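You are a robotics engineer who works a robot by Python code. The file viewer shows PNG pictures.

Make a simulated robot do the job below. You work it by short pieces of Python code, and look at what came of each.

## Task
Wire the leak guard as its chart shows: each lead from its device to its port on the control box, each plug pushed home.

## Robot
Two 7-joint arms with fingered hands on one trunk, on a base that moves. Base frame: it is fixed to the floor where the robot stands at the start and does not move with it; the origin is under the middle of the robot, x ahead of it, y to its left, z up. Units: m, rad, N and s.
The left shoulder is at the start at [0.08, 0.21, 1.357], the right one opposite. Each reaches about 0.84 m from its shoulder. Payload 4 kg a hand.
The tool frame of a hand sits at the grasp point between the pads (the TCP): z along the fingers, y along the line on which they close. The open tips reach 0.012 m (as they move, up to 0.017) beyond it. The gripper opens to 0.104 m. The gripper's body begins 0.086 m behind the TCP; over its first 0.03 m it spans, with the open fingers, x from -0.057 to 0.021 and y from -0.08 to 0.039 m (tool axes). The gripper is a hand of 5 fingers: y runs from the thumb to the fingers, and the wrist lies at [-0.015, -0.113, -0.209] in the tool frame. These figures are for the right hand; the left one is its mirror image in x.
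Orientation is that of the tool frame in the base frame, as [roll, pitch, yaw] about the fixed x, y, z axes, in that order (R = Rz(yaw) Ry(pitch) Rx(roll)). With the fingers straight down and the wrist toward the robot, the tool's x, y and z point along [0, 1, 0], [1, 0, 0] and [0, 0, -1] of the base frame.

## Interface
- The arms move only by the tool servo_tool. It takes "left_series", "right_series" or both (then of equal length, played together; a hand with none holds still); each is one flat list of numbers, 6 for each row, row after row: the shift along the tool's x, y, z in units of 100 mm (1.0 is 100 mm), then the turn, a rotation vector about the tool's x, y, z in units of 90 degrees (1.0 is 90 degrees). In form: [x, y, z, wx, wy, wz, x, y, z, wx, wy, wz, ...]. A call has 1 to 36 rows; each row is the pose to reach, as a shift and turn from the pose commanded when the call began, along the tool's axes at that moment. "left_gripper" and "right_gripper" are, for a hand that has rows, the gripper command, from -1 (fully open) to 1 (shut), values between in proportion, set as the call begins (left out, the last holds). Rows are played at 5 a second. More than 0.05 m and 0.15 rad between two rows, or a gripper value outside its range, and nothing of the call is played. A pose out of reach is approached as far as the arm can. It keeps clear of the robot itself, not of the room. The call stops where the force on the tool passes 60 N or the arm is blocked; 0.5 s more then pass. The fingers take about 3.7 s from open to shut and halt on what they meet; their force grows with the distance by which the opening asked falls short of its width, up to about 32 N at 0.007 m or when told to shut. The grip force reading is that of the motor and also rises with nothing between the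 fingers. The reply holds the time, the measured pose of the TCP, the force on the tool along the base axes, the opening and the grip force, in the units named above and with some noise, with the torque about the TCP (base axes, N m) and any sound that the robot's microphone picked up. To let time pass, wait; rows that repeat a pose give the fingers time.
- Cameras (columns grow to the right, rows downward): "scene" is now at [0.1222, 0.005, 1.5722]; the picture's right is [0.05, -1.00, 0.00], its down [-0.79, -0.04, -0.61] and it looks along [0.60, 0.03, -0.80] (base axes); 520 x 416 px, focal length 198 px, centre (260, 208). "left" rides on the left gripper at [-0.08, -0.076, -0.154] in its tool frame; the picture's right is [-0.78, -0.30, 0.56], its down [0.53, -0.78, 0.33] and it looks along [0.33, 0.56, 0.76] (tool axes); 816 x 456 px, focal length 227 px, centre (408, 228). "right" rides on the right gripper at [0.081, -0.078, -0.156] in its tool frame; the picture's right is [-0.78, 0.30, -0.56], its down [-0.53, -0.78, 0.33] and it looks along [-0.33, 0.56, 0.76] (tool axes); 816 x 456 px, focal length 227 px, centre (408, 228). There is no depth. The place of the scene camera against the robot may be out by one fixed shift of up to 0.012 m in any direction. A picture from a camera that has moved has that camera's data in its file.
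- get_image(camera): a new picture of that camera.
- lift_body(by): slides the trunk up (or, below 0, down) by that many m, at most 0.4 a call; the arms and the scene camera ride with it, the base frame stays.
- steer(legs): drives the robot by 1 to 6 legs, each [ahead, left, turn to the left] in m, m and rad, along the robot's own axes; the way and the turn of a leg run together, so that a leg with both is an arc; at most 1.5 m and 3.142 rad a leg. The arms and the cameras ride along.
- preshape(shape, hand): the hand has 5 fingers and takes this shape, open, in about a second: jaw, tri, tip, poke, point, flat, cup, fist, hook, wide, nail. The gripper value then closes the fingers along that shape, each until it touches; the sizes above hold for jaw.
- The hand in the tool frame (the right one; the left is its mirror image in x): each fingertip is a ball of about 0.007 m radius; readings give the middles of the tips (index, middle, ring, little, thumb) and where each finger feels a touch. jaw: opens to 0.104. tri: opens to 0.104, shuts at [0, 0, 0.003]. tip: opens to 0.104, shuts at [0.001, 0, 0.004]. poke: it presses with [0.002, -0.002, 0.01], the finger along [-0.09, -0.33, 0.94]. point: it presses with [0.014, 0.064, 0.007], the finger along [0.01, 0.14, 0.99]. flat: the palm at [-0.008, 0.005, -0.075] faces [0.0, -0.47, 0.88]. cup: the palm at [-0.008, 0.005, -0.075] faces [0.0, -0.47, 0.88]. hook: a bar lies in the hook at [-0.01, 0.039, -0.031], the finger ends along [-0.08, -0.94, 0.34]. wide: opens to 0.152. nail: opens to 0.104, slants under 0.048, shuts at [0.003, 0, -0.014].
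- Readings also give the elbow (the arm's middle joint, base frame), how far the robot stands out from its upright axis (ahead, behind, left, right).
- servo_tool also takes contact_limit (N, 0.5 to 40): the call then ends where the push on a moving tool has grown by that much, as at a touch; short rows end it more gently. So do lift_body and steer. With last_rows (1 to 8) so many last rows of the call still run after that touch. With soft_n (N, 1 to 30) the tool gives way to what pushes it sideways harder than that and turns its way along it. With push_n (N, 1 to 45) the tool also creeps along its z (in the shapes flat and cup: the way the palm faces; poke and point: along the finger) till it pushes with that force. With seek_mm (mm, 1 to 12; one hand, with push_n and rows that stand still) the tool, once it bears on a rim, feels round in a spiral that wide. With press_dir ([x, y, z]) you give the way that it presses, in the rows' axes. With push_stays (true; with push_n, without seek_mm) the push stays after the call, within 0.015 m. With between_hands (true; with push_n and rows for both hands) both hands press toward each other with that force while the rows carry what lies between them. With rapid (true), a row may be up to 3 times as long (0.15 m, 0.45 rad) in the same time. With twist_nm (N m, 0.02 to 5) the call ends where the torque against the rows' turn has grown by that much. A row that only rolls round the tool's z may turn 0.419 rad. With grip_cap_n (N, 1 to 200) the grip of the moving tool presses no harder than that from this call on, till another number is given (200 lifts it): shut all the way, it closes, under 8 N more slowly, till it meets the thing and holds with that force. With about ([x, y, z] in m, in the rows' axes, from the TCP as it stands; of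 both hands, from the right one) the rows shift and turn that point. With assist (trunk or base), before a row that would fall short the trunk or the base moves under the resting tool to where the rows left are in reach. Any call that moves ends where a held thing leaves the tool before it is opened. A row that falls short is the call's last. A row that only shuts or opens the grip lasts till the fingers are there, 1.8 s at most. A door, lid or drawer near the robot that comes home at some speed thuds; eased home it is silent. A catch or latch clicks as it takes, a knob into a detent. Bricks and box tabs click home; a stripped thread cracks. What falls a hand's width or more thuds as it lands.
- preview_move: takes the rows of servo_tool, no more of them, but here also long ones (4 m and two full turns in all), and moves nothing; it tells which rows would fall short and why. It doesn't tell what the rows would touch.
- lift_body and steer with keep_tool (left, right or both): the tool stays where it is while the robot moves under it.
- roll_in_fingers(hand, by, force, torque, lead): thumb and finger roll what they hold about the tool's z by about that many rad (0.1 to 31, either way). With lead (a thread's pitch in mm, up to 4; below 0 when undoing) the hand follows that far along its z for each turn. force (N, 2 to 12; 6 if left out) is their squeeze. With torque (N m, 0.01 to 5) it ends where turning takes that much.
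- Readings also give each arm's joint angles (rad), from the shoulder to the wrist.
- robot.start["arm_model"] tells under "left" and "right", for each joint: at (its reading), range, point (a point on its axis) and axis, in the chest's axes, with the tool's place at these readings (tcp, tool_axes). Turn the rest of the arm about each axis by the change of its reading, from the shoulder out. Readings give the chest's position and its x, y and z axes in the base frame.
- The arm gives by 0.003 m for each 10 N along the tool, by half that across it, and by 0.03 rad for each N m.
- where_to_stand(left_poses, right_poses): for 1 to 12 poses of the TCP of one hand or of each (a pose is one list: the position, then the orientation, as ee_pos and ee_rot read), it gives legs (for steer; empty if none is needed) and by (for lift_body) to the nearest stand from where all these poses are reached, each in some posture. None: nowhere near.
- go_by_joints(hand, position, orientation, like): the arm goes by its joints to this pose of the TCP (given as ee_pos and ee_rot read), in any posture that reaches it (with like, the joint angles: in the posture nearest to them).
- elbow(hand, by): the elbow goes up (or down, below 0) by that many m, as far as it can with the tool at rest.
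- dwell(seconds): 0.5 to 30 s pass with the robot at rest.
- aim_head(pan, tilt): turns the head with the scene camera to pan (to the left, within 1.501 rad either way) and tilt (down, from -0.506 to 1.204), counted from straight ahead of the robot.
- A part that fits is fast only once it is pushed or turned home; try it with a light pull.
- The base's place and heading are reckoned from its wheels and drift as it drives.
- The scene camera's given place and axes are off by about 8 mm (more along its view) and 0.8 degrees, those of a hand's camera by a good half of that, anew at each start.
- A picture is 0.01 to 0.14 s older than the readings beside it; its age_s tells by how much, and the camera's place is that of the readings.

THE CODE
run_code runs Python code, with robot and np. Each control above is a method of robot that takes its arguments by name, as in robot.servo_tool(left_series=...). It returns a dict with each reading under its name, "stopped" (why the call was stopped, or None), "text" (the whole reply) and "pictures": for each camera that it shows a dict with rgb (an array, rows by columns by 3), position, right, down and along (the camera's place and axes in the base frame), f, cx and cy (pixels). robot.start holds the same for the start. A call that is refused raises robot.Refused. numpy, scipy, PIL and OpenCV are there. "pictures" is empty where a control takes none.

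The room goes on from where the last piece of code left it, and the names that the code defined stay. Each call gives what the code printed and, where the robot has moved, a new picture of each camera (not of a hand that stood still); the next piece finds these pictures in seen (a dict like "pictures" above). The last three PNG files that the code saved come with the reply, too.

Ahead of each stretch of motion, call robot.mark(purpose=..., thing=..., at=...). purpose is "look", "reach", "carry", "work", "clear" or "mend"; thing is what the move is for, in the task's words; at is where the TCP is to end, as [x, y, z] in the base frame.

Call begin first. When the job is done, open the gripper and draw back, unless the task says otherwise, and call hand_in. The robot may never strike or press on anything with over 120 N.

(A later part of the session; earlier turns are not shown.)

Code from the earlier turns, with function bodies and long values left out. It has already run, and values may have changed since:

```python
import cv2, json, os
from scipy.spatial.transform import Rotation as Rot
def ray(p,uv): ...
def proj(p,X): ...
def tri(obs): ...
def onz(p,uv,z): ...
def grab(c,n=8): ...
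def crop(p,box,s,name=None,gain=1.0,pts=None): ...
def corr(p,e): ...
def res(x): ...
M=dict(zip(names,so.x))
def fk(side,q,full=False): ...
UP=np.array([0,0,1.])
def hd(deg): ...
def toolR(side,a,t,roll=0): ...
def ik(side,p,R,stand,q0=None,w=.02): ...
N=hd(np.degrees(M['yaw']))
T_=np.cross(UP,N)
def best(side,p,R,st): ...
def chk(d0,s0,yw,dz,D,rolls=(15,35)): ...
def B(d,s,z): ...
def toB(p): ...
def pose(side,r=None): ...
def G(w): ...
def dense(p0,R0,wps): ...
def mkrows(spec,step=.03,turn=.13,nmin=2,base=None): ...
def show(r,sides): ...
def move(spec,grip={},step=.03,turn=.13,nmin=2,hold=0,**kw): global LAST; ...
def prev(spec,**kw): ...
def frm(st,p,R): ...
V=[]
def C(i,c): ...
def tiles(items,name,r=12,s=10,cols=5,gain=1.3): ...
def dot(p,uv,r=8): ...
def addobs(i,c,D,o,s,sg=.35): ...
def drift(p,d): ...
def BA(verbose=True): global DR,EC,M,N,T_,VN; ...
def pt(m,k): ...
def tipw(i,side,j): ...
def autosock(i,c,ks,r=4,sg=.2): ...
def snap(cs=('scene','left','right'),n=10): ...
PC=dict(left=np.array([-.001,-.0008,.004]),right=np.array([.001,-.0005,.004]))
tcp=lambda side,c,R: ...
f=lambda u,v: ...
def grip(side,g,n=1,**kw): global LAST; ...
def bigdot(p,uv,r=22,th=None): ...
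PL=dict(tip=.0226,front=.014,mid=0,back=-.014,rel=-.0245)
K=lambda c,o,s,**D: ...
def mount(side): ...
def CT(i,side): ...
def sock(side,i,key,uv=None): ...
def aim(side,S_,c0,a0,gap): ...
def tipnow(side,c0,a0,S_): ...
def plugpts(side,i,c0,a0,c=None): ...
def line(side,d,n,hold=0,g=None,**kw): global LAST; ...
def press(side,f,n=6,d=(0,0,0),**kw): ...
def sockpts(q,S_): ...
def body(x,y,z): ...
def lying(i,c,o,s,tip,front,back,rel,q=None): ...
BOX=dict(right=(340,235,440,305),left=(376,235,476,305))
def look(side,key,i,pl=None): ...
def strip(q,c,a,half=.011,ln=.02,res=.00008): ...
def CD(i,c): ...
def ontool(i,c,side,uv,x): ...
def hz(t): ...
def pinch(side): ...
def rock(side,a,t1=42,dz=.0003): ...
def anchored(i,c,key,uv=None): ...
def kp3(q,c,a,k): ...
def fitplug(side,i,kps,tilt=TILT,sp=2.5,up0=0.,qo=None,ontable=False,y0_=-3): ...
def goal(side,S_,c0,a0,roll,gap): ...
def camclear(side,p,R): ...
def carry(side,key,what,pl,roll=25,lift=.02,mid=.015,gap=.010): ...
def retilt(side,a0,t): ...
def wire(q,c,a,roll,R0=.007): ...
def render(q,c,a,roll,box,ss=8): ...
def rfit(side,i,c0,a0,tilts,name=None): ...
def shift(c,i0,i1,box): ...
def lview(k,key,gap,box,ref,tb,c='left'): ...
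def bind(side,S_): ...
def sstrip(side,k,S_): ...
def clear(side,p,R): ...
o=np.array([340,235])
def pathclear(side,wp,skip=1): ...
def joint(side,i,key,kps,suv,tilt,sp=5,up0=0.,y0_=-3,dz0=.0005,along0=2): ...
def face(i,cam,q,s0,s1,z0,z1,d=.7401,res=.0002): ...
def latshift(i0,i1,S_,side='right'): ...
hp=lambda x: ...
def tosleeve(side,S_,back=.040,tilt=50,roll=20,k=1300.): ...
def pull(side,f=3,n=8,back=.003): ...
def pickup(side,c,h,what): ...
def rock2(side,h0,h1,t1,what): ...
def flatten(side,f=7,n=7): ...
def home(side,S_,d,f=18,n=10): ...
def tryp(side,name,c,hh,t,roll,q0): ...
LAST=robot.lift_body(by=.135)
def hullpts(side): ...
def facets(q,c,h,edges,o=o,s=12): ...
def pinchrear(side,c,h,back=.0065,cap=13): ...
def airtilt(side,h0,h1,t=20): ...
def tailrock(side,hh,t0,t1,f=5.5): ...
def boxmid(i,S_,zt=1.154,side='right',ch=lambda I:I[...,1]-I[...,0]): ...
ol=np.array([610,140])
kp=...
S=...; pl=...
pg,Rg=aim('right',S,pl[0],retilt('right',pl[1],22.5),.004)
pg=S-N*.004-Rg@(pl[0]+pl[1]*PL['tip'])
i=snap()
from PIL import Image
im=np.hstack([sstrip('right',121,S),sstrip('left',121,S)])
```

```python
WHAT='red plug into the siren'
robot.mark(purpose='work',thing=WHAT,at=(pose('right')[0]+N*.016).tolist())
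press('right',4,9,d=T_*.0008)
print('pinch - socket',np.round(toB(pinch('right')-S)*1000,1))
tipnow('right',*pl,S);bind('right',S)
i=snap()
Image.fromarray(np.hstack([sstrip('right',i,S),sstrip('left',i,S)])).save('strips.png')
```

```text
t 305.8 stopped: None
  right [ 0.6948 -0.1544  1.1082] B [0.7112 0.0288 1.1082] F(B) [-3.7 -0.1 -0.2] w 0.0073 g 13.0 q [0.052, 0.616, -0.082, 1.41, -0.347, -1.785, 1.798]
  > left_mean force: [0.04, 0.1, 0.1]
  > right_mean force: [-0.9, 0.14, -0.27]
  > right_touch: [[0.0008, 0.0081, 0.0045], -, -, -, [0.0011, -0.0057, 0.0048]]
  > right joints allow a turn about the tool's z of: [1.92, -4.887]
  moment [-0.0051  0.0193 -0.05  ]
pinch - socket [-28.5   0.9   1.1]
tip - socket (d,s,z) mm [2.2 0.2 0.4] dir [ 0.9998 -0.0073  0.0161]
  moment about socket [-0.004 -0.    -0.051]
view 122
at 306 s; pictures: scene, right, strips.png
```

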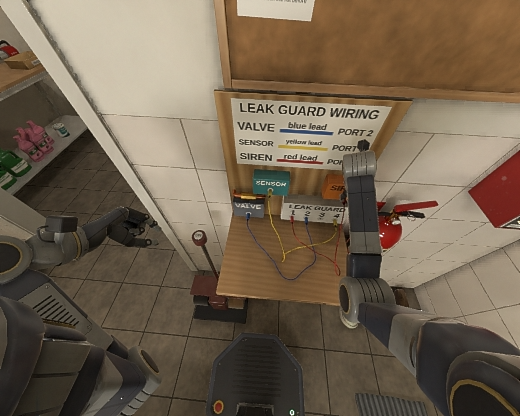

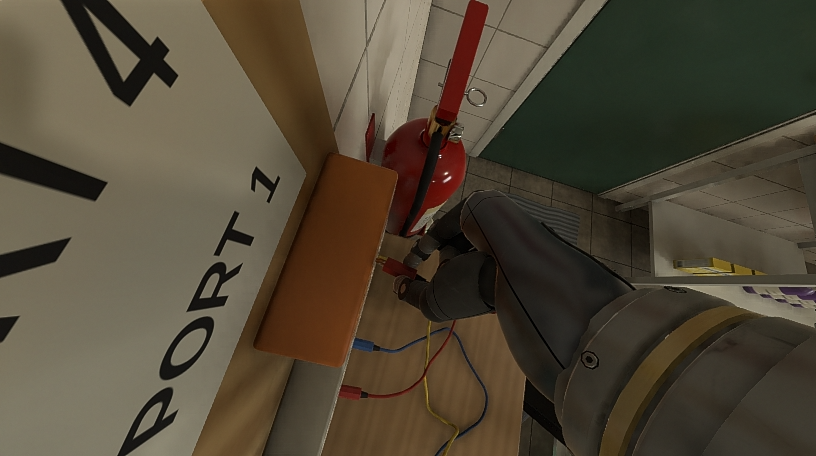

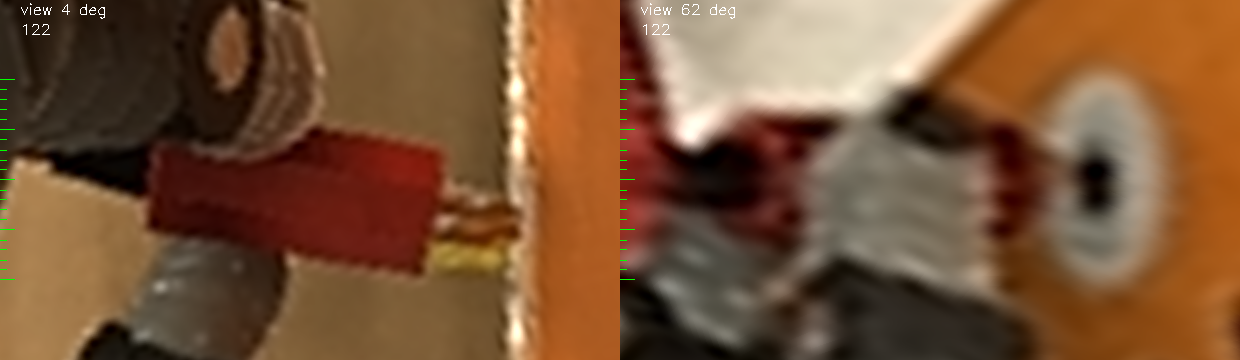

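```python
print(PL, K.keys() if hasattr(K,'keys') else K)
print(V[122].keys())
def uvp(q,P):
    v=np.array(P)-np.array(q['position']);z=v@np.array(q['along']);return np.array([q['cx']+q['f']*(v@np.array(q['right']))/z,q['cy']+q['f']*(v@np.array(q['down']))/z])
ims=[]
for k in (121,122):
    q=V[k]['left'];u=uvp(q,S);print(u)
    b=(int(u[0])-20,int(u[1])-22,int(u[0])+40,int(u[1])+23)
    a=np.array(crop(q,b,11,gain=1.3))
    c=np.array(crop(V[k]['right'],(360,240,440,300),8.25,gain=1.6))
    ims.append(np.hstack([a,c[:a.shape[0]]]))
    print(b)
Image.fromarray(np.vstack(ims)).save('c.png')
```

```text
{'tip': 0.0235, 'front': 0.014, 'mid': 0, 'back': -0.014, 'rel': -0.0245} <function <lambda> at 0x7f0681019e40>
dict_keys(['scene', 'left', 'right', 'r'])
[653.7367 163.8236]
(633, 141, 693, 186)
[653.4596 163.7217]
(633, 141, 693, 186)
at 306 s; pictures: c.png
```

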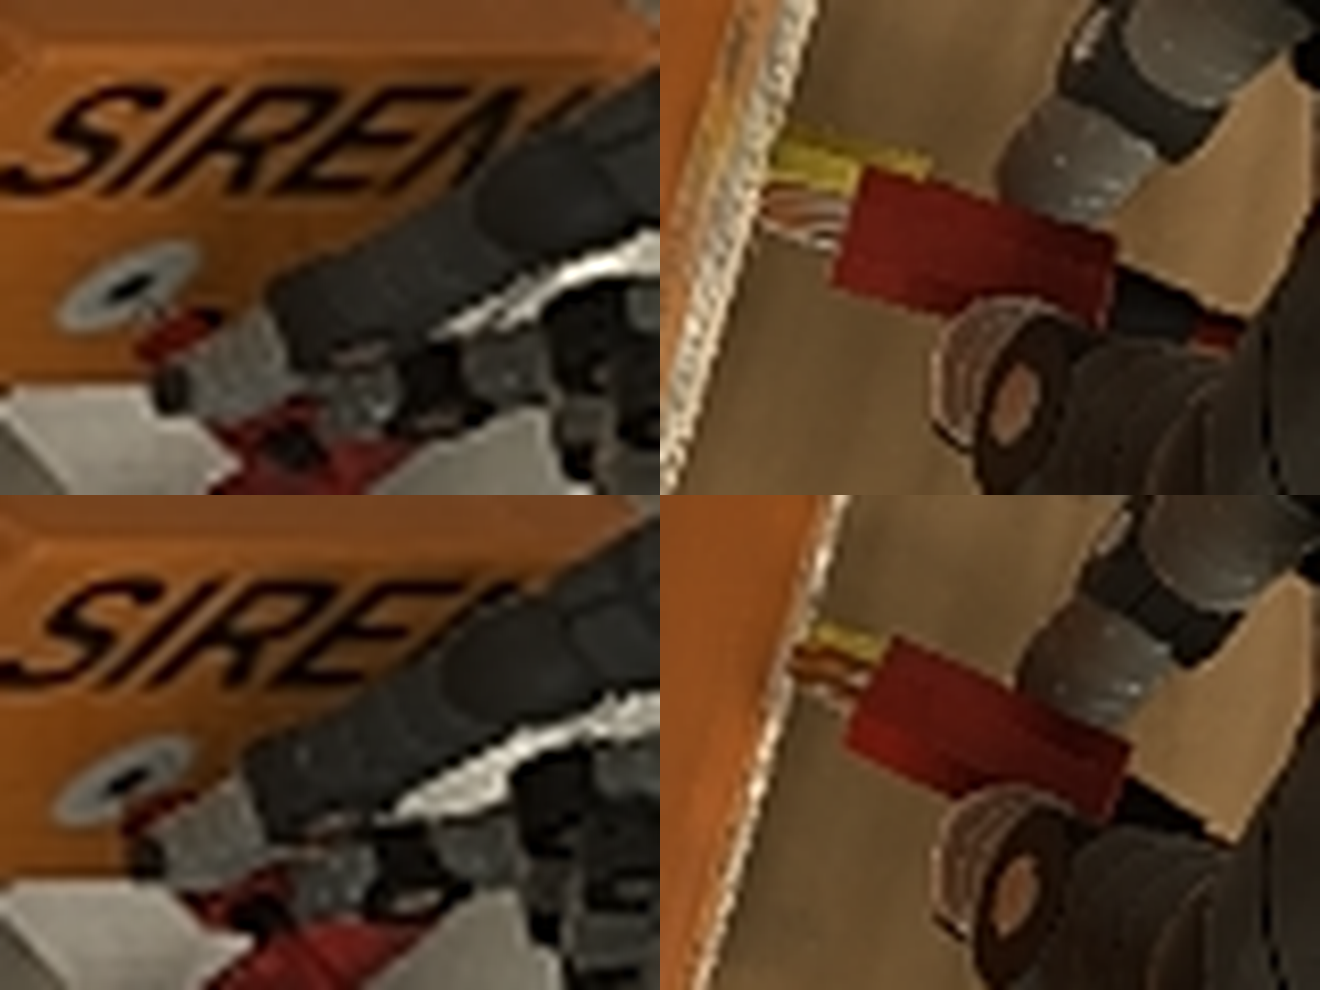

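```python
print(M if not hasattr(M,'shape') else np.round(M,4))
print(PC,BOX)
for k in range(114,123):
    p,R=pose('right',V[k]['r']);q=CT(k,'right');print(k,np.round(toB(p),4),np.round(toB(np.array(q['position'])),4),proj(q,S))
```

```text
{'yaw': np.float64(-0.2591961298492429), 'dB': np.float64(0.7868452015854359), 'zt': np.float64(0.8803489803525248), 'dn': np.float64(0.42573798865408297), 'sl': np.float64(0.4542577964962754), 'sr': np.float64(-0.04993072424454693), 'cd': np.float64(0.7397037171878134), 'cs': np.float64(0.09754732302835262), 'cw': np.float64(0.13293880693366955), 'cz0': np.float64(0.9234138932234651), 'cz1': np.float64(1.0359134734686788), 'czs': np.float64(0.9475931820789767), 'ed': np.float64(0.7398352918628345), 'es': np.float64(0.28796142144569115), 'ew': np.float64(0.06326060960187645), 'ez0': np.float64(1.0795429209271064), 'ez1': np.float64(1.1548978002875112), 'ezs': np.float64(1.1030347491559394), 'id': np.float64(0.7397518398636044), 'is': np.float64(0.027372159689723008), 'iw': np.float64(0.06397819303533318), 'iz0': np.float64(1.0784767902333765), 'iz1': np.float64(1.155490960913239), 'izs': np.float64(1.1030520361886735), 'vd': np.float64(0.7400558900116673), 'vs': np.float64(0.3733884751434932), 'vw': np.float64(0.062824431781146), 'vz0': np.float64(0.9226498695162596), 'vz1': np.float64(1.0145063452035885), 'vzs': np.float64(0.9473139016969303), 'pp': np.float64(0.06017279549304489), 'bAd': np.float64(0.6908023625907911), 'bAs': np.float64(0.2834253520623133), 'bBd': np.float64(0.6435218068101667), 'bBs': np.float64(0.29876614172269544), 'rAd': np.float64(0.5881422015535884), 'rAs': np.float64(0.25238853995896354), 'rBd': np.float64(0.5226022579676817), 'rBs': np.float64(0.27972676506203575), 'yAd': np.float64(0.597608815933152), 'yAs':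 np.float64(0.04681153368168215), 'yBd': np.float64(0.5480260322798841), 'yBs': np.float64(0.059277797800354165)}
{'left': array([ 0.    , -0.001 ,  0.0038]), 'right': array([ 0.    , -0.0017,  0.0035])} {'right': (340, 235, 440, 305), 'left': (376, 235, 476, 305)}
114 [0.7154 0.2881 1.1102] [0.747  0.3007 1.3048] [466.0449  48.1764]
115 [0.5181 0.2799 0.914 ] [0.4706 0.3863 1.0736] [683.1818  89.2234]
116 [0.522  0.281  0.8919] [0.4767 0.3873 1.0522] [709.8434  64.6934]
117 [0.5212 0.2791 0.8941] [0.4651 0.3397 1.0736] [700.0963 -74.509 ]
118 [0.5197 0.278  0.8918] [0.4174 0.2821 1.0608] [ 507.369  -157.2344]
119 [0.5197 0.278  0.8915] [0.4174 0.2821 1.0605] [ 507.4054 -157.8671]
120 [0.6986 0.027  1.1045] [0.7067 0.043  1.3013] [359.6108 263.5502]
121 [0.7049 0.0275 1.1077] [0.7322 0.0427 1.3028] [366.7992 264.214 ]
122 [0.7112 0.0288 1.1082] [0.7389 0.0438 1.3033] [374.3426 264.7657]
at 306 s; pictures: none, as the robot has not moved
```

```python
def rect(q,z,d0,d1,s0,s1,res=.00012,gain=1.8):
    ds=np.arange(d1,d0,-res);ss=np.arange(s1,s0,-res)
    X=ds[:,None,None]*N+ss[None,:,None]*T_+z*UP
    uv=proj(q,X).astype(np.float32)-.5
    im=cv2.remap(np.asarray(q['rgb'],np.float32),uv[...,0],uv[...,1],cv2.INTER_CUBIC)
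    im=np.clip(im*gain,0,255).astype(np.uint8).copy()
    for s in np.arange(np.ceil(s0*200)/200,s1,.005):
        x=int((s1-s)/res);cv2.line(im,(x,0),(x,10),(0,255,0),1)
        if round(s*1000)%10==0:cv2.putText(im,'%d'%round(s*1000),(x-10,24),0,.4,(255,255,255),1)
    return im,ds,ss
print(B(0.7412,0.0304,1.1045), 0.7412*N+0.0304*T_+1.1045*UP)
ims=[]
for k in (120,121,122):
    im,ds,ss=rect(CT(k,'right'),1.1555,.735,.775,-.05,.105);ims.append(im)
    m=(ds>.75)&(ds<.77);pr=im[m].astype(float).mean(0)
    g=np.linalg.norm(np.gradient(cv2.GaussianBlur(pr[None],(0,0),2)[0],axis=0),axis=1)
    for a,b in ((.085,.1),(-.045,-.025)):
        mm=np.where((ss>a)&(ss<b))[0];j=mm[np.argmax(g[mm])];print(k,round(ss[j]*1000,2),round(g[j],2))
Image.fromarray(np.vstack(ims)).save('c.png')
```

```text
[ 0.7242 -0.1606  1.1045] [ 0.7242 -0.1606  1.1045]
120 94.32 8.54
120 -33.72 17.39
121 93.6 6.07
121 -34.08 8.3
122 94.92 8.43
122 -33.84 7.08
at 306 s; pictures: c.png
```

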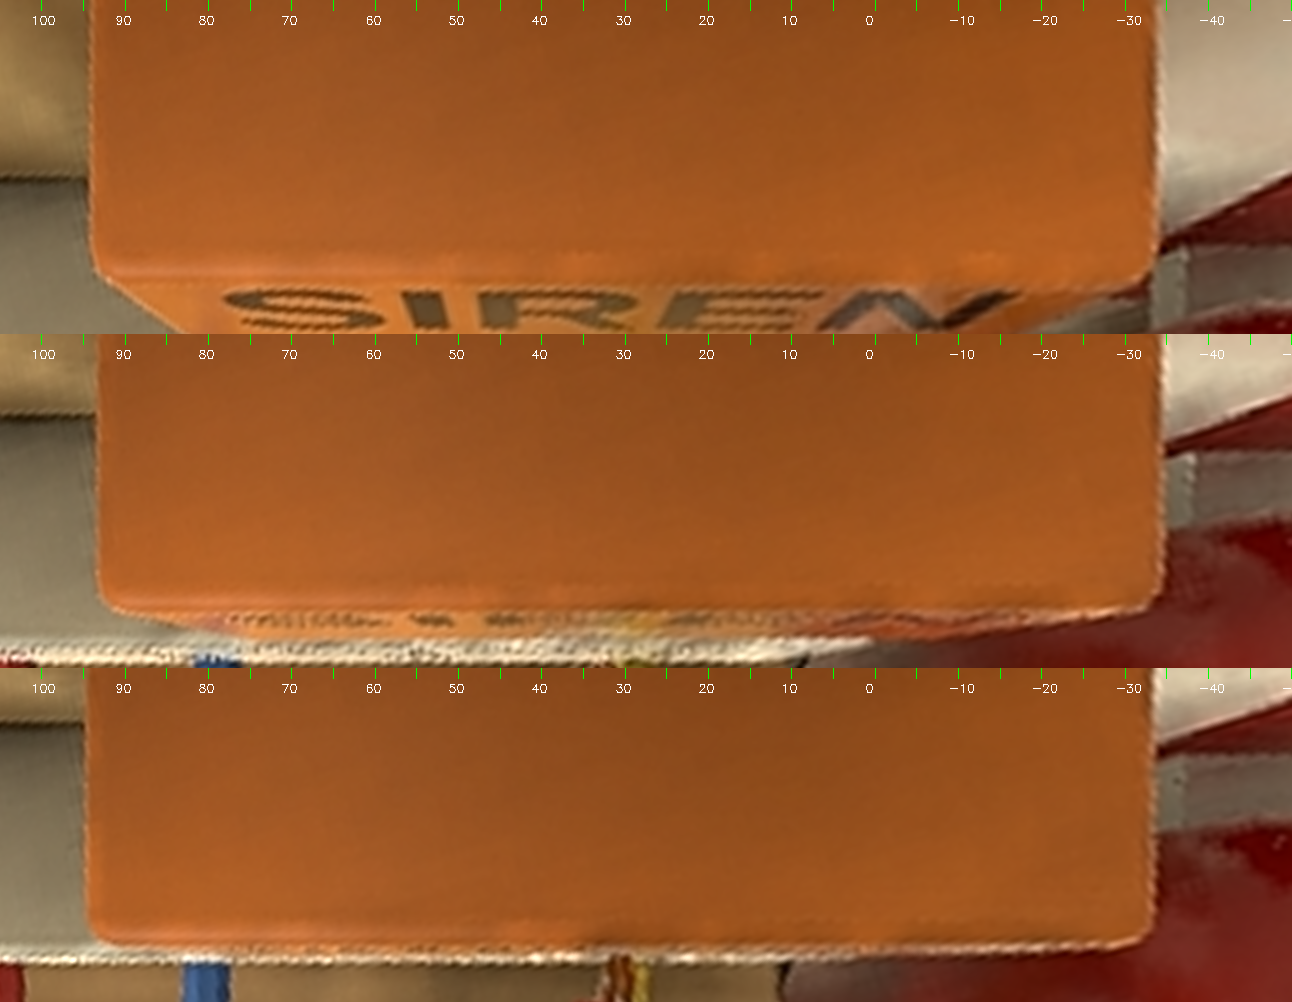

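```python
robot.mark(purpose='mend',thing='red plug missed the siren hole: back off to aim again',at=(pose('right')[0]-N*.007).tolist())
line('right',-N*.007,2,hold=1)
print(LAST['right_fingertips'])
tipnow('right',*pl,S)
i=snap()
Image.fromarray(np.vstack([np.hstack([sstrip('right',k,S),sstrip('left',k,S)]) for k in (121,i)])).save('strips.png')
crop(V[i]['right'],BOX['right'],12,'a.png',1.8)
crop(V[i]['left'],(630,155,670,185),30,'b.png',1.8)
```

```text
t 307.7 stopped: None
  right [ 0.6891 -0.1519  1.1084] B [0.705  0.0298 1.1084] F(B) [-0.7  0.6  0.1] w 0.007 g 12.9 q [0.051, 0.593, -0.082, 1.449, -0.349, -1.798, 1.794]
  > right_touch: [[0.0034, 0.0067, 0.0056], -, -, -, [0.0015, -0.0072, 0.0035]]
  > right joints allow a turn about the tool's z of: [1.92, -4.887]
  moment [-0.0168 -0.0148 -0.01  ]
[[0.0052, 0.0111, 0.0038], [-0.0077, -0.0018, -0.0589], [-0.0248, -0.0047, -0.0649], [-0.0377, -0.0049, -0.0708], [-0.0006, -0.0106, 0.0029]]
tip - socket (d,s,z) mm [-4.   1.2  0.7] dir [ 0.9998 -0.0046  0.0188]
view 123
at 308 s; pictures: scene, right, strips.png, a.png, b.png
```

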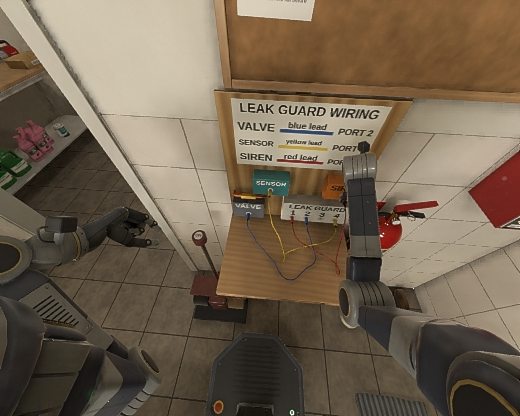

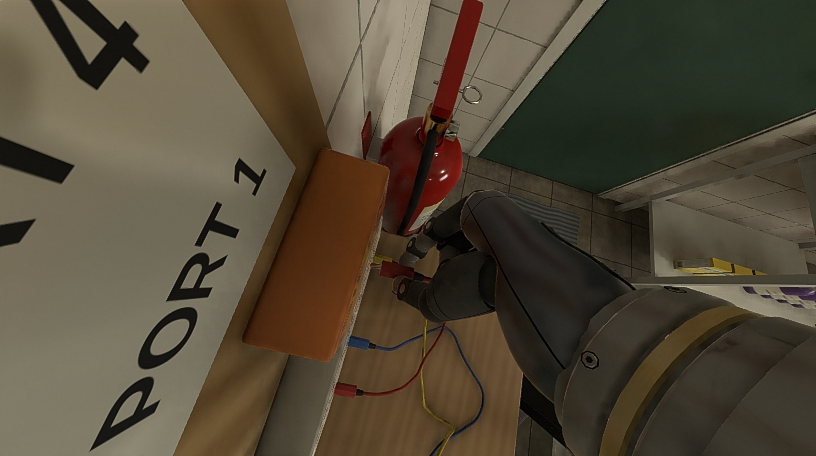

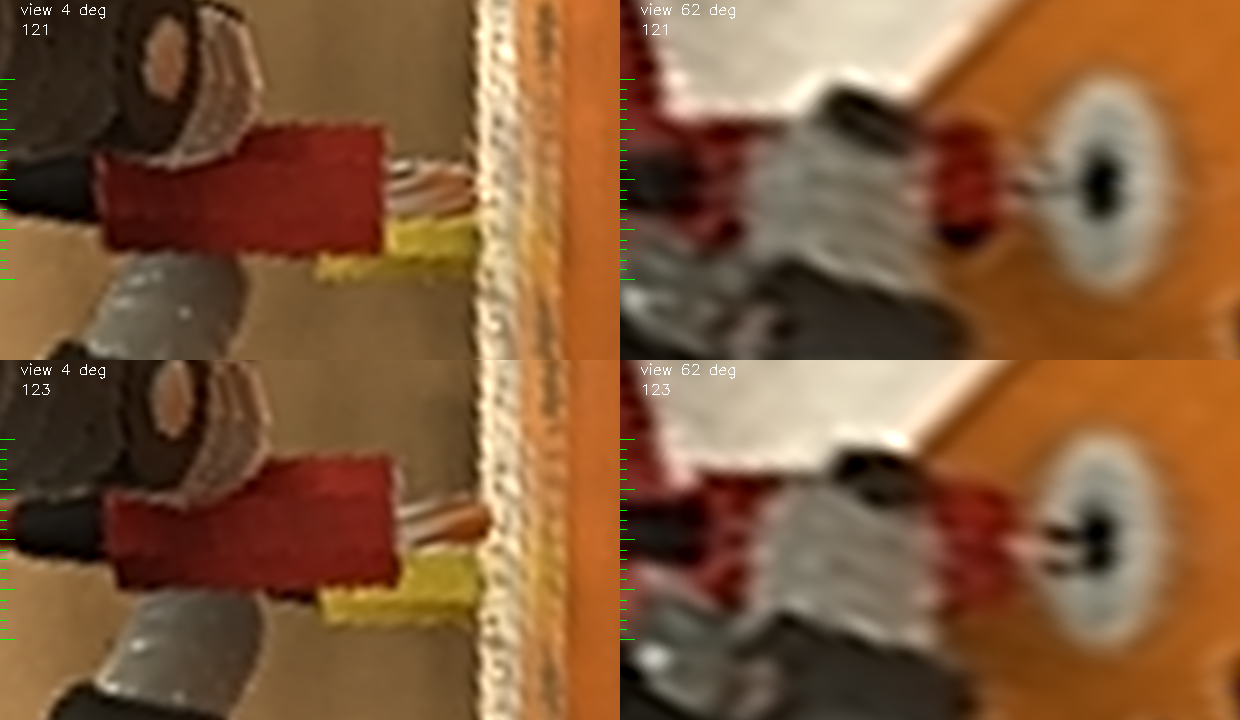

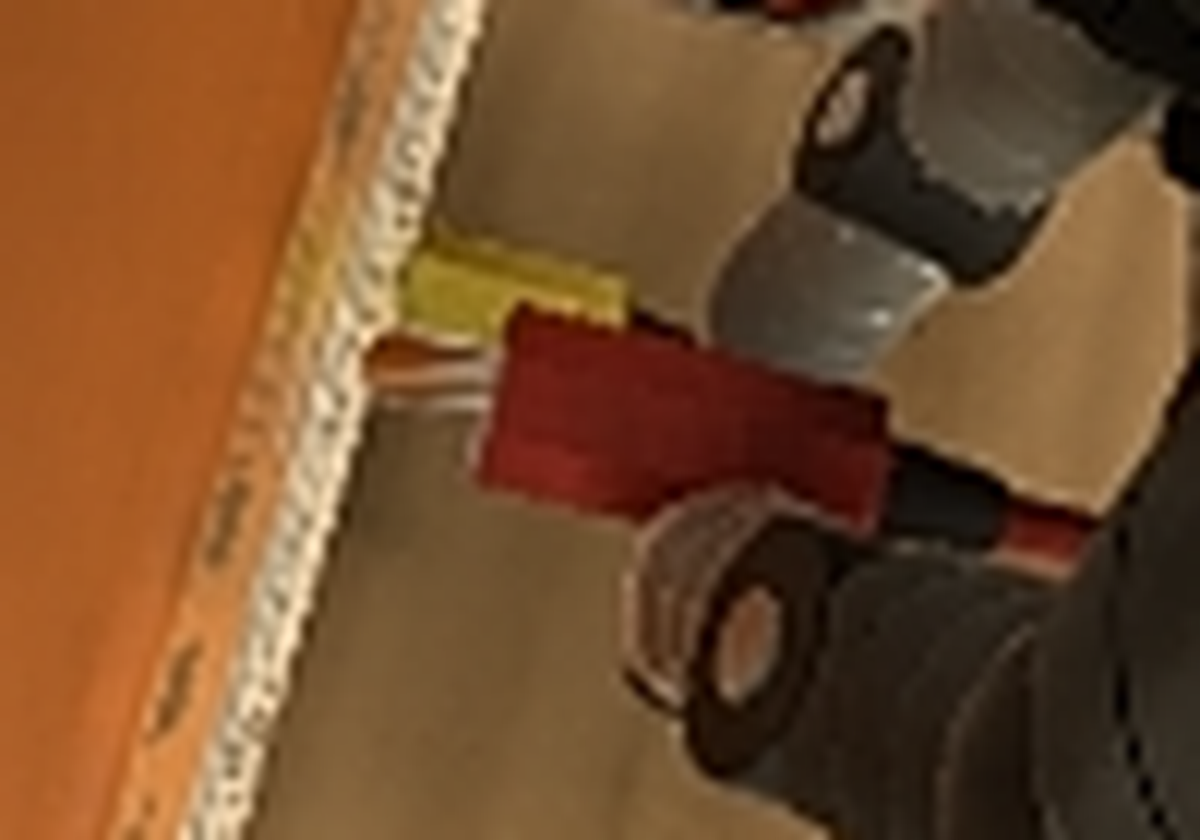

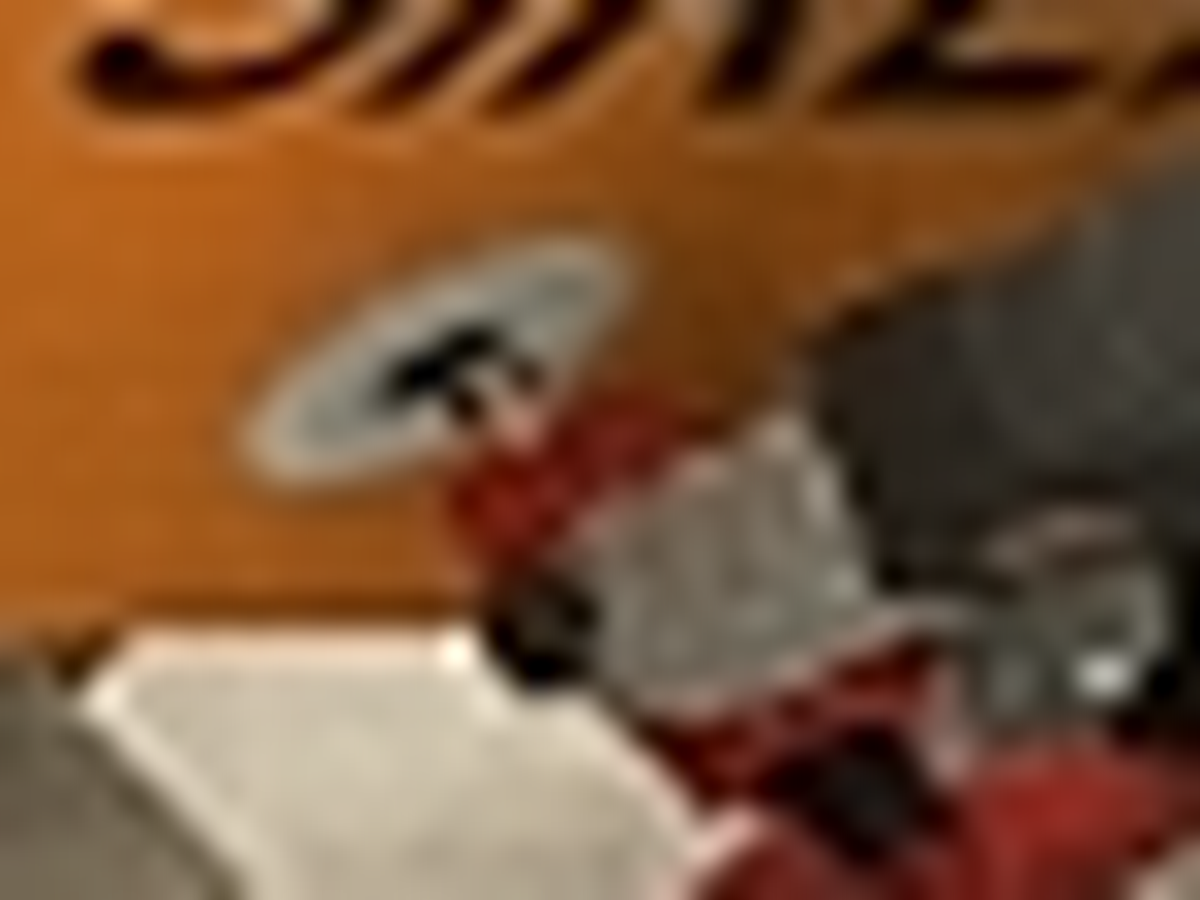

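```python
def boxmid(k):
    im,ds,ss=rect(CT(k,'right'),1.1555,.735,.775,-.05,.105)
    m=(ds>.748)&(ds<.77);pr=im[m].astype(float).mean(0)
    g=np.linalg.norm(np.gradient(cv2.GaussianBlur(pr[None],(0,0),2)[0],axis=0),axis=1);r=[]
    for a,b in ((.085,.1),(-.045,-.025)):
        mm=np.where((ss>a)&(ss<b))[0];j=mm[np.argmax(g[mm])];r.append(ss[j]*1000)
    return np.round([np.mean(r),r[0]-r[1]],2)
for k in (120,121,122,123): print(k,boxmid(k))
ks=[123]+[snap() for _ in range(5)]
def big(side,k,S_,gain=1):
    q=CT(k,side);im=strip(q,S_-N*.004,N,half=.012,ln=.016,res=.00006)
    cv2.line(im,(0,200),(im.shape[1],200),(0,255,255),1);cv2.putText(im,str(k),(20,34),0,.5,(255,255,255),1);return im
for k in ks: print(k,boxmid(k),np.round(toB(pose('right',V[k]['r'])[0]),4))
Image.fromarray(np.vstack([np.hstack([big('right',k,S),big('left',k,S)]) for k in (120,121,122)])).save('a.png')
Image.fromarray(np.vstack([np.hstack([big('right',k,S),big('left',k,S)]) for k in ks[:3]])).save('b.png')
```

```text
120 [ 30.3  128.04]
121 [ 29.82 127.56]
122 [ 30.6  128.64]
123 [ 30.78 127.8 ]
view 124
view 125
view 126
view 127
view 128
123 [ 30.78 127.8 ] [0.705  0.0298 1.1084]
124 [ 30.78 127.8 ] [0.705  0.0298 1.1084]
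125 [ 30.78 127.8 ] [0.705  0.0298 1.1084]
126 [ 30.78 127.8 ] [0.705  0.0298 1.1084]
127 [ 30.78 127.8 ] [0.705  0.0298 1.1084]
128 [ 30.78 127.8 ] [0.705  0.0298 1.1084]
at 308 s; pictures: a.png, b.png
```

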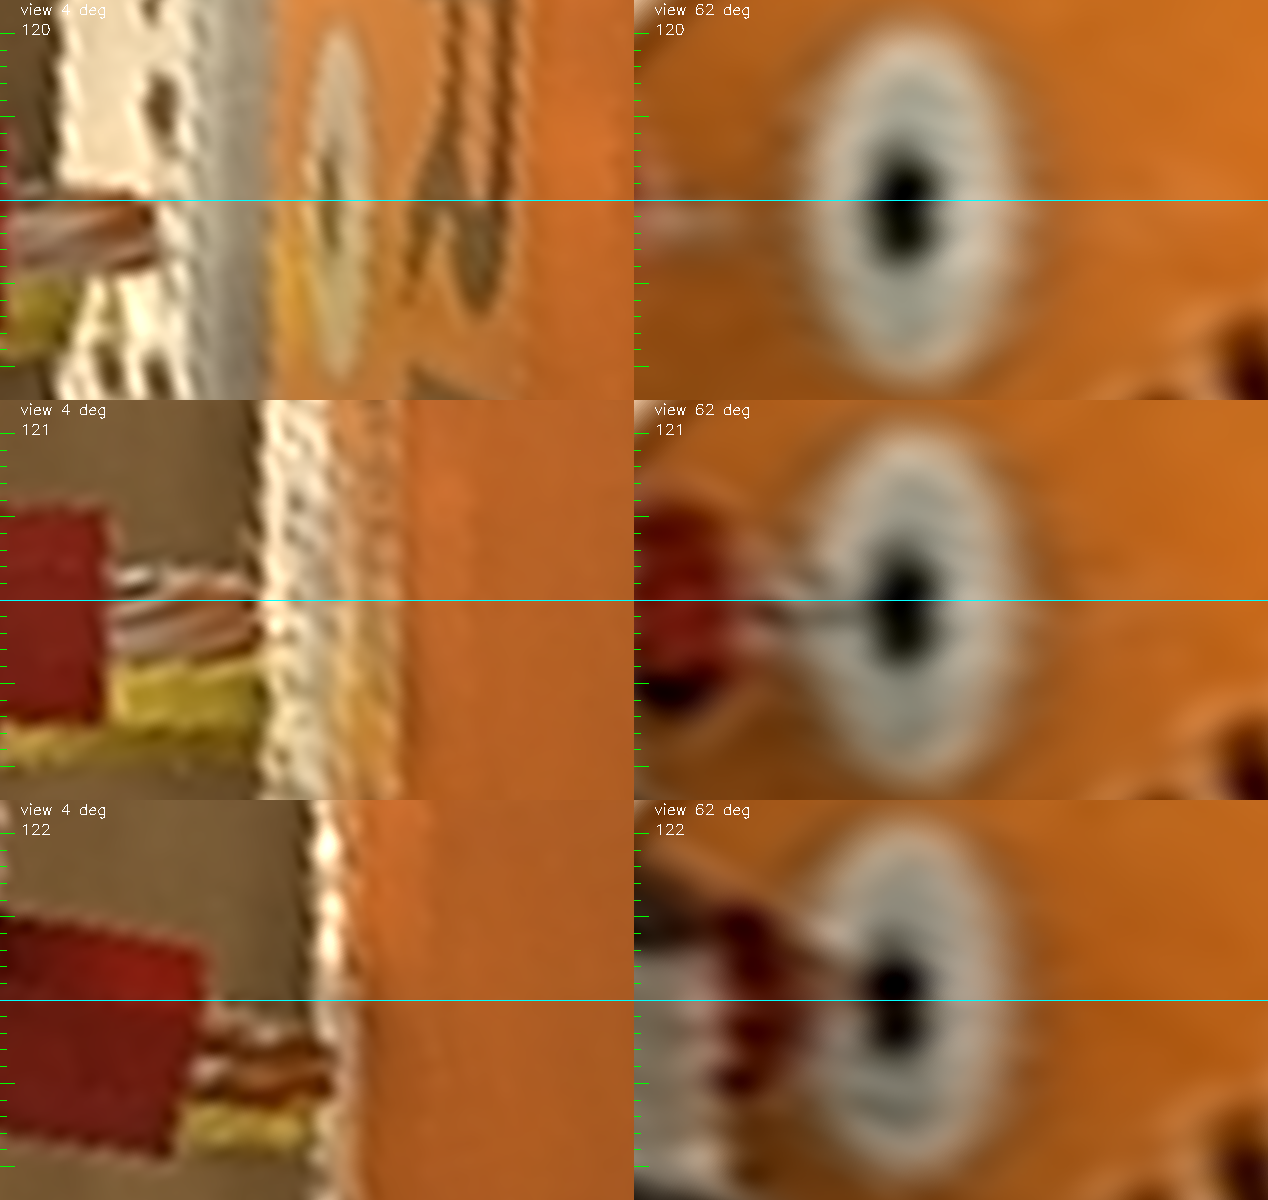

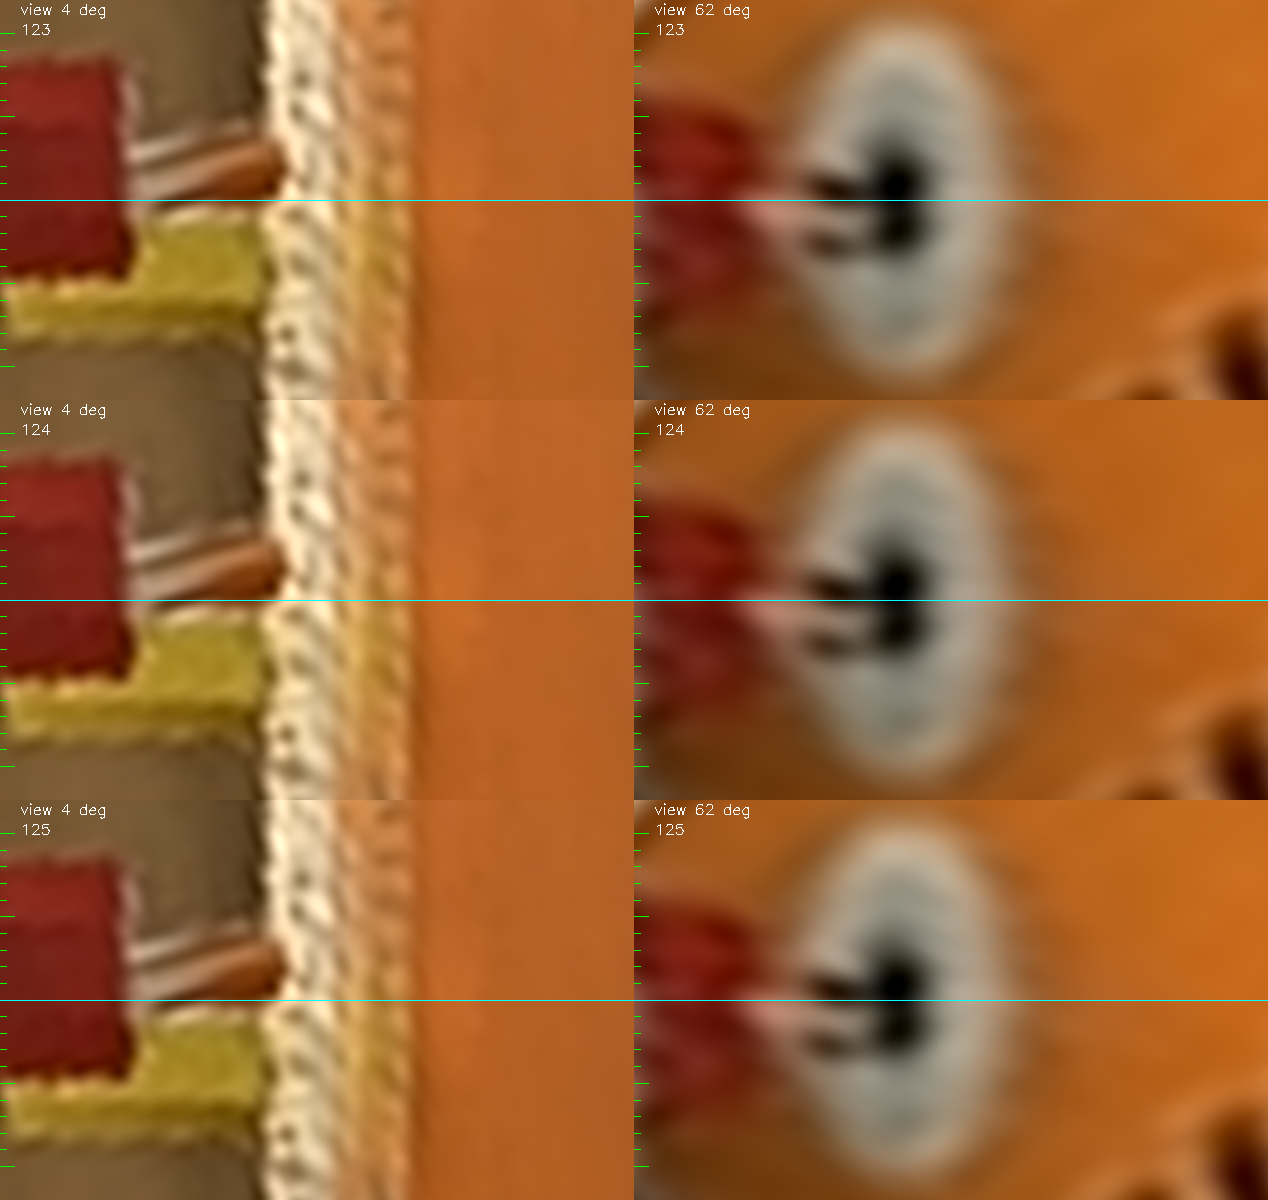

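```python
p,R=pose('right')
tip=S-N*.0025+T_*.0021+UP*.0021
Rd=Rot.from_rotvec(T_*np.radians(1.5)-UP*np.radians(1.0)).as_matrix()
print(toB(Rd@N))
tg=tip+N*.0007-T_*.0020-UP*.0021
pg=tg+Rd@(p-tip);Rg=Rd@R
print(toB(pg),clear('right',pg+N*.014,Rg))
robot.mark(purpose='mend',thing='red plug: pin onto the siren hole',at=pg.tolist())
move({'right':[(pg,Rg)]},step=.006,turn=.07,hold=2)
i=snap();print(boxmid(i))
Image.fromarray(np.vstack([np.hstack([big('right',k,S),big('left',k,S)]) for k in (121,i)])).save('a.png')
Image.fromarray(np.hstack([sstrip('right',i,S),sstrip('left',i,S)])).save('strips.png')
```

```text
[ 0.9995 -0.0175 -0.0262]
[0.7057 0.0284 1.1072] {'control': (64, 18), 'valve': (270, 19), 'sensor': (171, 19), 'siren': (11, 17), 'board': (9, 20)}
t 309.3 stopped: None
  right [ 0.6893 -0.1538  1.1071] B [0.7057 0.028  1.1071] F(B) [-0.4  0.1  1. ] w 0.0078 g 13.0 q [0.049, 0.613, -0.08, 1.419, -0.356, -1.81, 1.803]
  > left_mean force: [-0.03, 0.1, 0.02]
  > right_mean force: [-0.08, -0.47, 0.12]
  > right_touch: [[0.0038, 0.0065, 0.0056], -, -, -, [0.0043, -0.0071, 0.0037]]
  > right joints allow a turn about the tool's z of: [1.92, -4.887]
  err right [-0.1 -0.4 -0.1] [-0.12 -0.42  0.11]
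view 129
[ 30.24 128.64]
at 310 s; pictures: scene, a.png, strips.png
```

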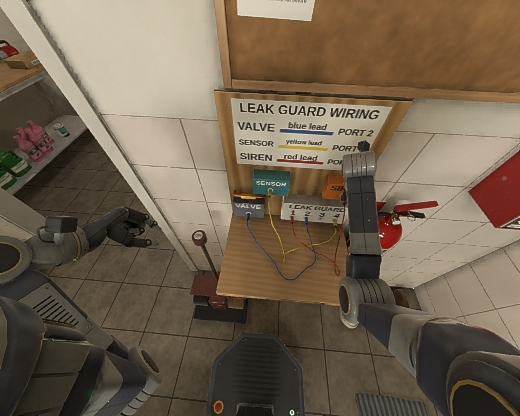

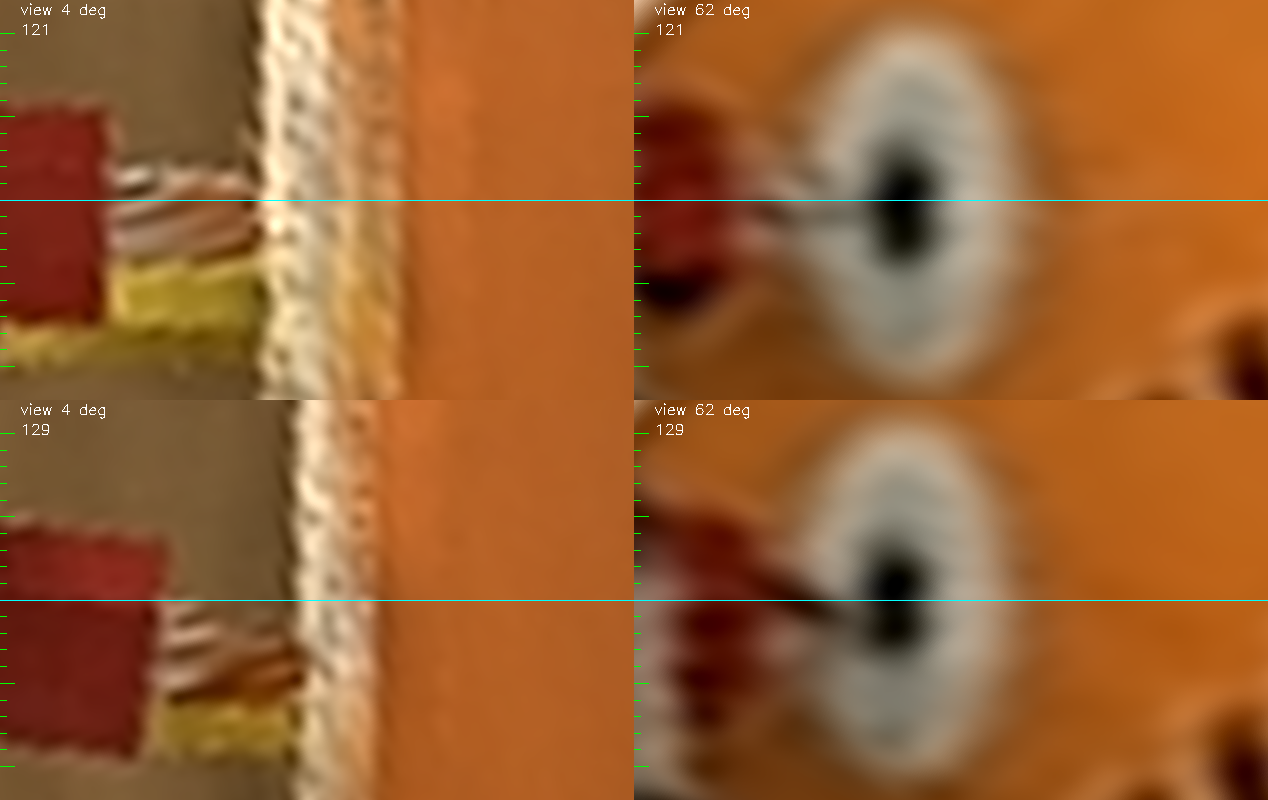

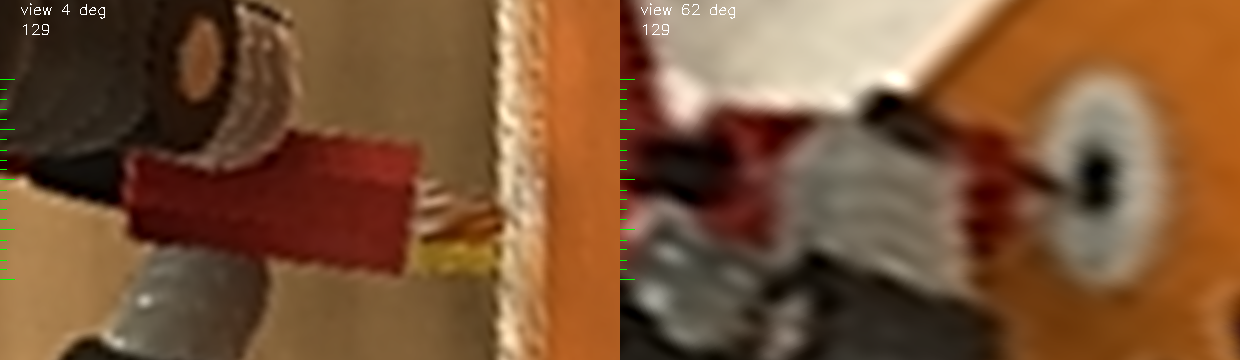

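```python
for k in (112,113,114,119,120,121,122,123,129):
    r=V[k]['r'];print(k,r['right_fingertips'][0],r['right_fingertips'][4],r['right_touch'][0],r['right_touch'][4])
ims=[]
for j in range(3):
    LAST=robot.dwell(seconds=.5);r=LAST
    print(r['right_fingertips'][0],r['right_fingertips'][4],r['right_touch'][0],r['right_touch'][4],toB(pose('right')[0]))
    i=snap();ims.append(np.hstack([sstrip('right',i,S),sstrip('left',i,S)]))
Image.fromarray(np.vstack(ims)).save('strips.png')
```

```text
112 [0.0014, 0.012, 0.0034] [0.0, -0.0106, 0.0034] [-0.0005, 0.0083, 0.0051] [0.0001, -0.0056, 0.0047]
113 [0.0014, 0.012, 0.0034] [-0.0001, -0.0111, 0.0032] [0.0002, 0.0077, 0.0057] [-0.0012, -0.0059, 0.005]
114 [0.0006, 0.0111, 0.0035] [0.0039, -0.0119, 0.0031] [0.0007, 0.0052, 0.0048] [0.0024, -0.0074, 0.0045]
119 [0.0005, 0.0105, 0.0045] [-0.0001, -0.012, 0.0024] [0.0011, 0.0068, 0.0044] [-0.0001, -0.0065, 0.0043]
120 [0.0035, 0.011, 0.0042] [0.0012, -0.0128, 0.0036] [0.0018, 0.0076, 0.0047] [0.0009, -0.0059, 0.0037]
121 [0.0035, 0.011, 0.0042] [0.0012, -0.0128, 0.0036] [0.0023, 0.0077, 0.0052] [0.001, -0.0065, 0.0034]
122 [0.0019, 0.0116, 0.0045] [0.0012, -0.0115, 0.0028] [0.0008, 0.0081, 0.0045] [0.0011, -0.0057, 0.0048]
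123 [0.0052, 0.0111, 0.0038] [-0.0006, -0.0106, 0.0029] [0.0034, 0.0067, 0.0056] [0.0015, -0.0072, 0.0035]
129 [0.0052, 0.0111, 0.0038] [0.0039, -0.0115, 0.0023] [0.0038, 0.0065, 0.0056] [0.0043, -0.0071, 0.0037]
[0.0052, 0.0111, 0.0038] [0.0039, -0.0115, 0.0023] [0.0045, 0.007, 0.005] [0.0034, -0.0072, 0.0041] [0.7058 0.0281 1.1072]
view 130
[0.0052, 0.0111, 0.0038] [0.0039, -0.0115, 0.0023] [0.0043, 0.0072, 0.0053] [0.0039, -0.0069, 0.0038] [0.7058 0.0281 1.1072]
view 131
[0.0052, 0.0111, 0.0038] [0.0039, -0.0115, 0.0023] [0.0042, 0.0068, 0.0049] [0.0033, -0.0074, 0.0039] [0.7058 0.0281 1.1072]
view 132
at 312 s; pictures: scene, strips.png
```

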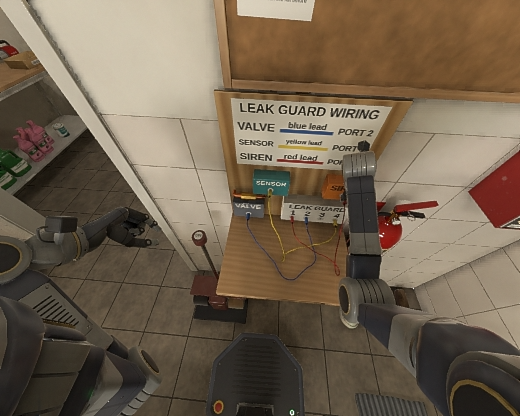

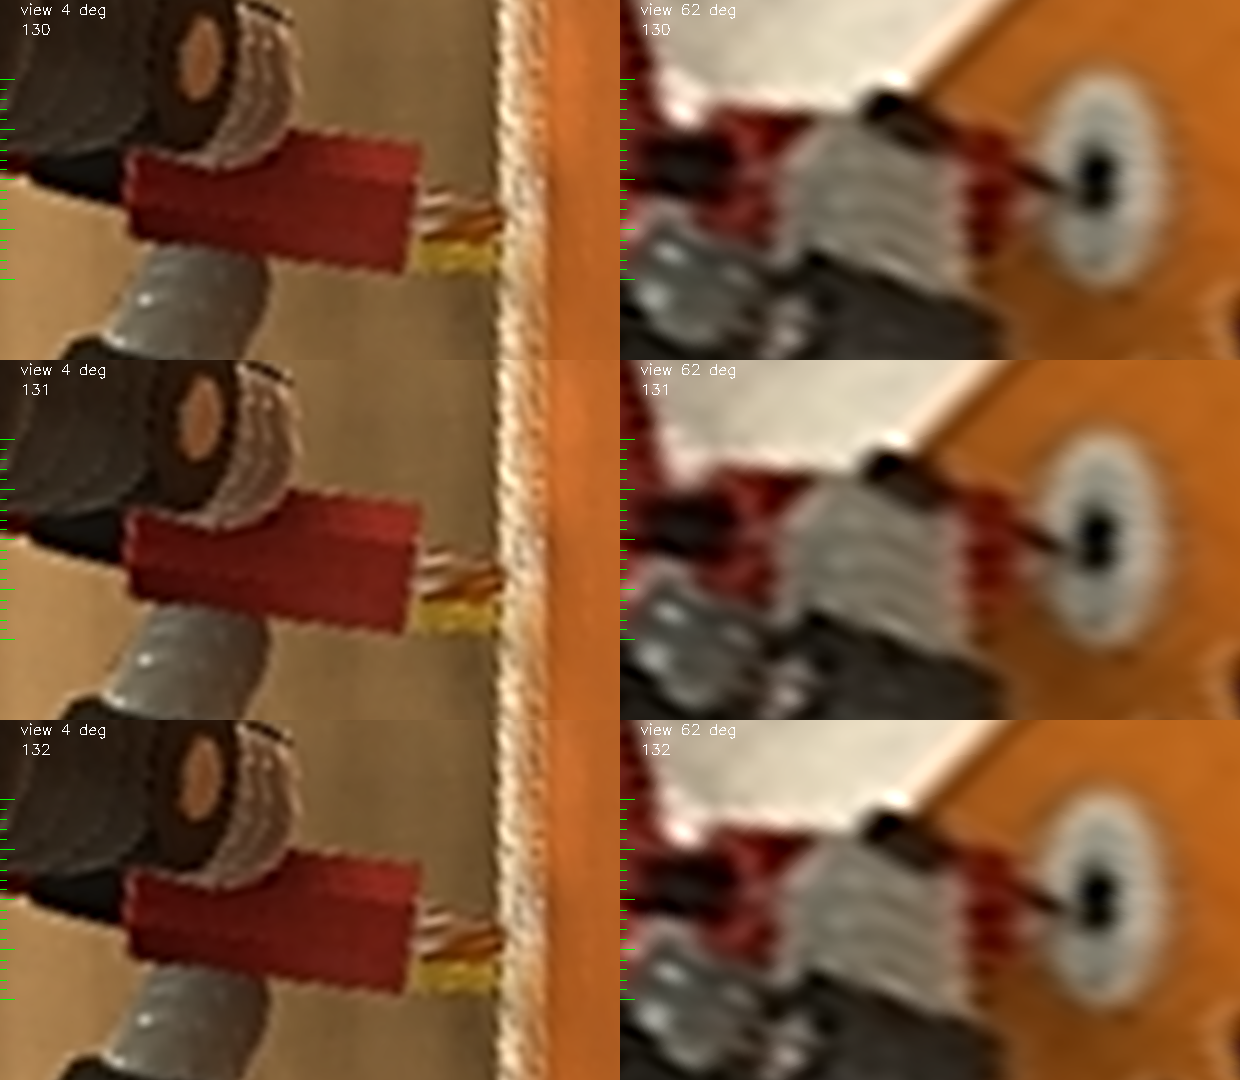

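```python
p,R=pose('right')
tip=S-N*.0013-T_*.0043+UP*.0007
Rd=Rot.from_rotvec(UP*np.radians(8.0)).as_matrix()
tg=tip-N*.0003+T_*.0039-UP*.0007
pg=tg+Rd@(p-tip);Rg=Rd@R
print(toB(pg),clear('right',pg,Rg),clear('right',pg+N*.015,Rg))
robot.mark(purpose='mend',thing='red plug: pin onto the siren hole',at=pg.tolist())
move({'right':[(pg,Rg)]},step=.006,turn=.04,hold=3)
print(LAST['right_fingertips'][0],LAST['right_fingertips'][4])
i=snap();print(boxmid(i))
Image.fromarray(np.vstack([np.hstack([big('right',k,S),big('left',k,S)]) for k in (121,i)])).save('a.png')
Image.fromarray(np.hstack([sstrip('right',i,S),sstrip('left',i,S)])).save('strips.png')
```

```text
[0.7055 0.0273 1.1065] {'control': (68, 18), 'valve': (272, 19), 'sensor': (174, 19), 'siren': (19, 17), 'board': (27, 20)} {'control': (62, 18), 'valve': (270, 19), 'sensor': (171, 19), 'siren': (4, 17), 'board': (12, 20)}
t 313.5 stopped: None
  right [ 0.6886 -0.1554  1.1063] B [0.7054 0.0263 1.1063] F(B) [0.8 0.1 0.3] w 0.0072 g 12.7 q [0.082, 0.593, -0.087, 1.449, -0.309, -1.768, 1.658]
  > left_mean force: [0.03, -0.17, 0.18]
  > right_mean force: [0.03, 0.22, -0.5]
  > right_touch: [[0.0042, 0.0059, 0.0054], -, -, -, [0.0042, -0.007, 0.004]]
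  > right joints allow a turn about the tool's z of: [2.094, -4.538]
  err right [-0.3 -0.9 -0.2] [ 0.13  0.32 -0.09]
[0.0052, 0.0111, 0.0038] [0.0039, -0.0115, 0.0023]
view 133
[ 28.98 128.52]
at 314 s; pictures: scene, right, a.png, strips.png
```

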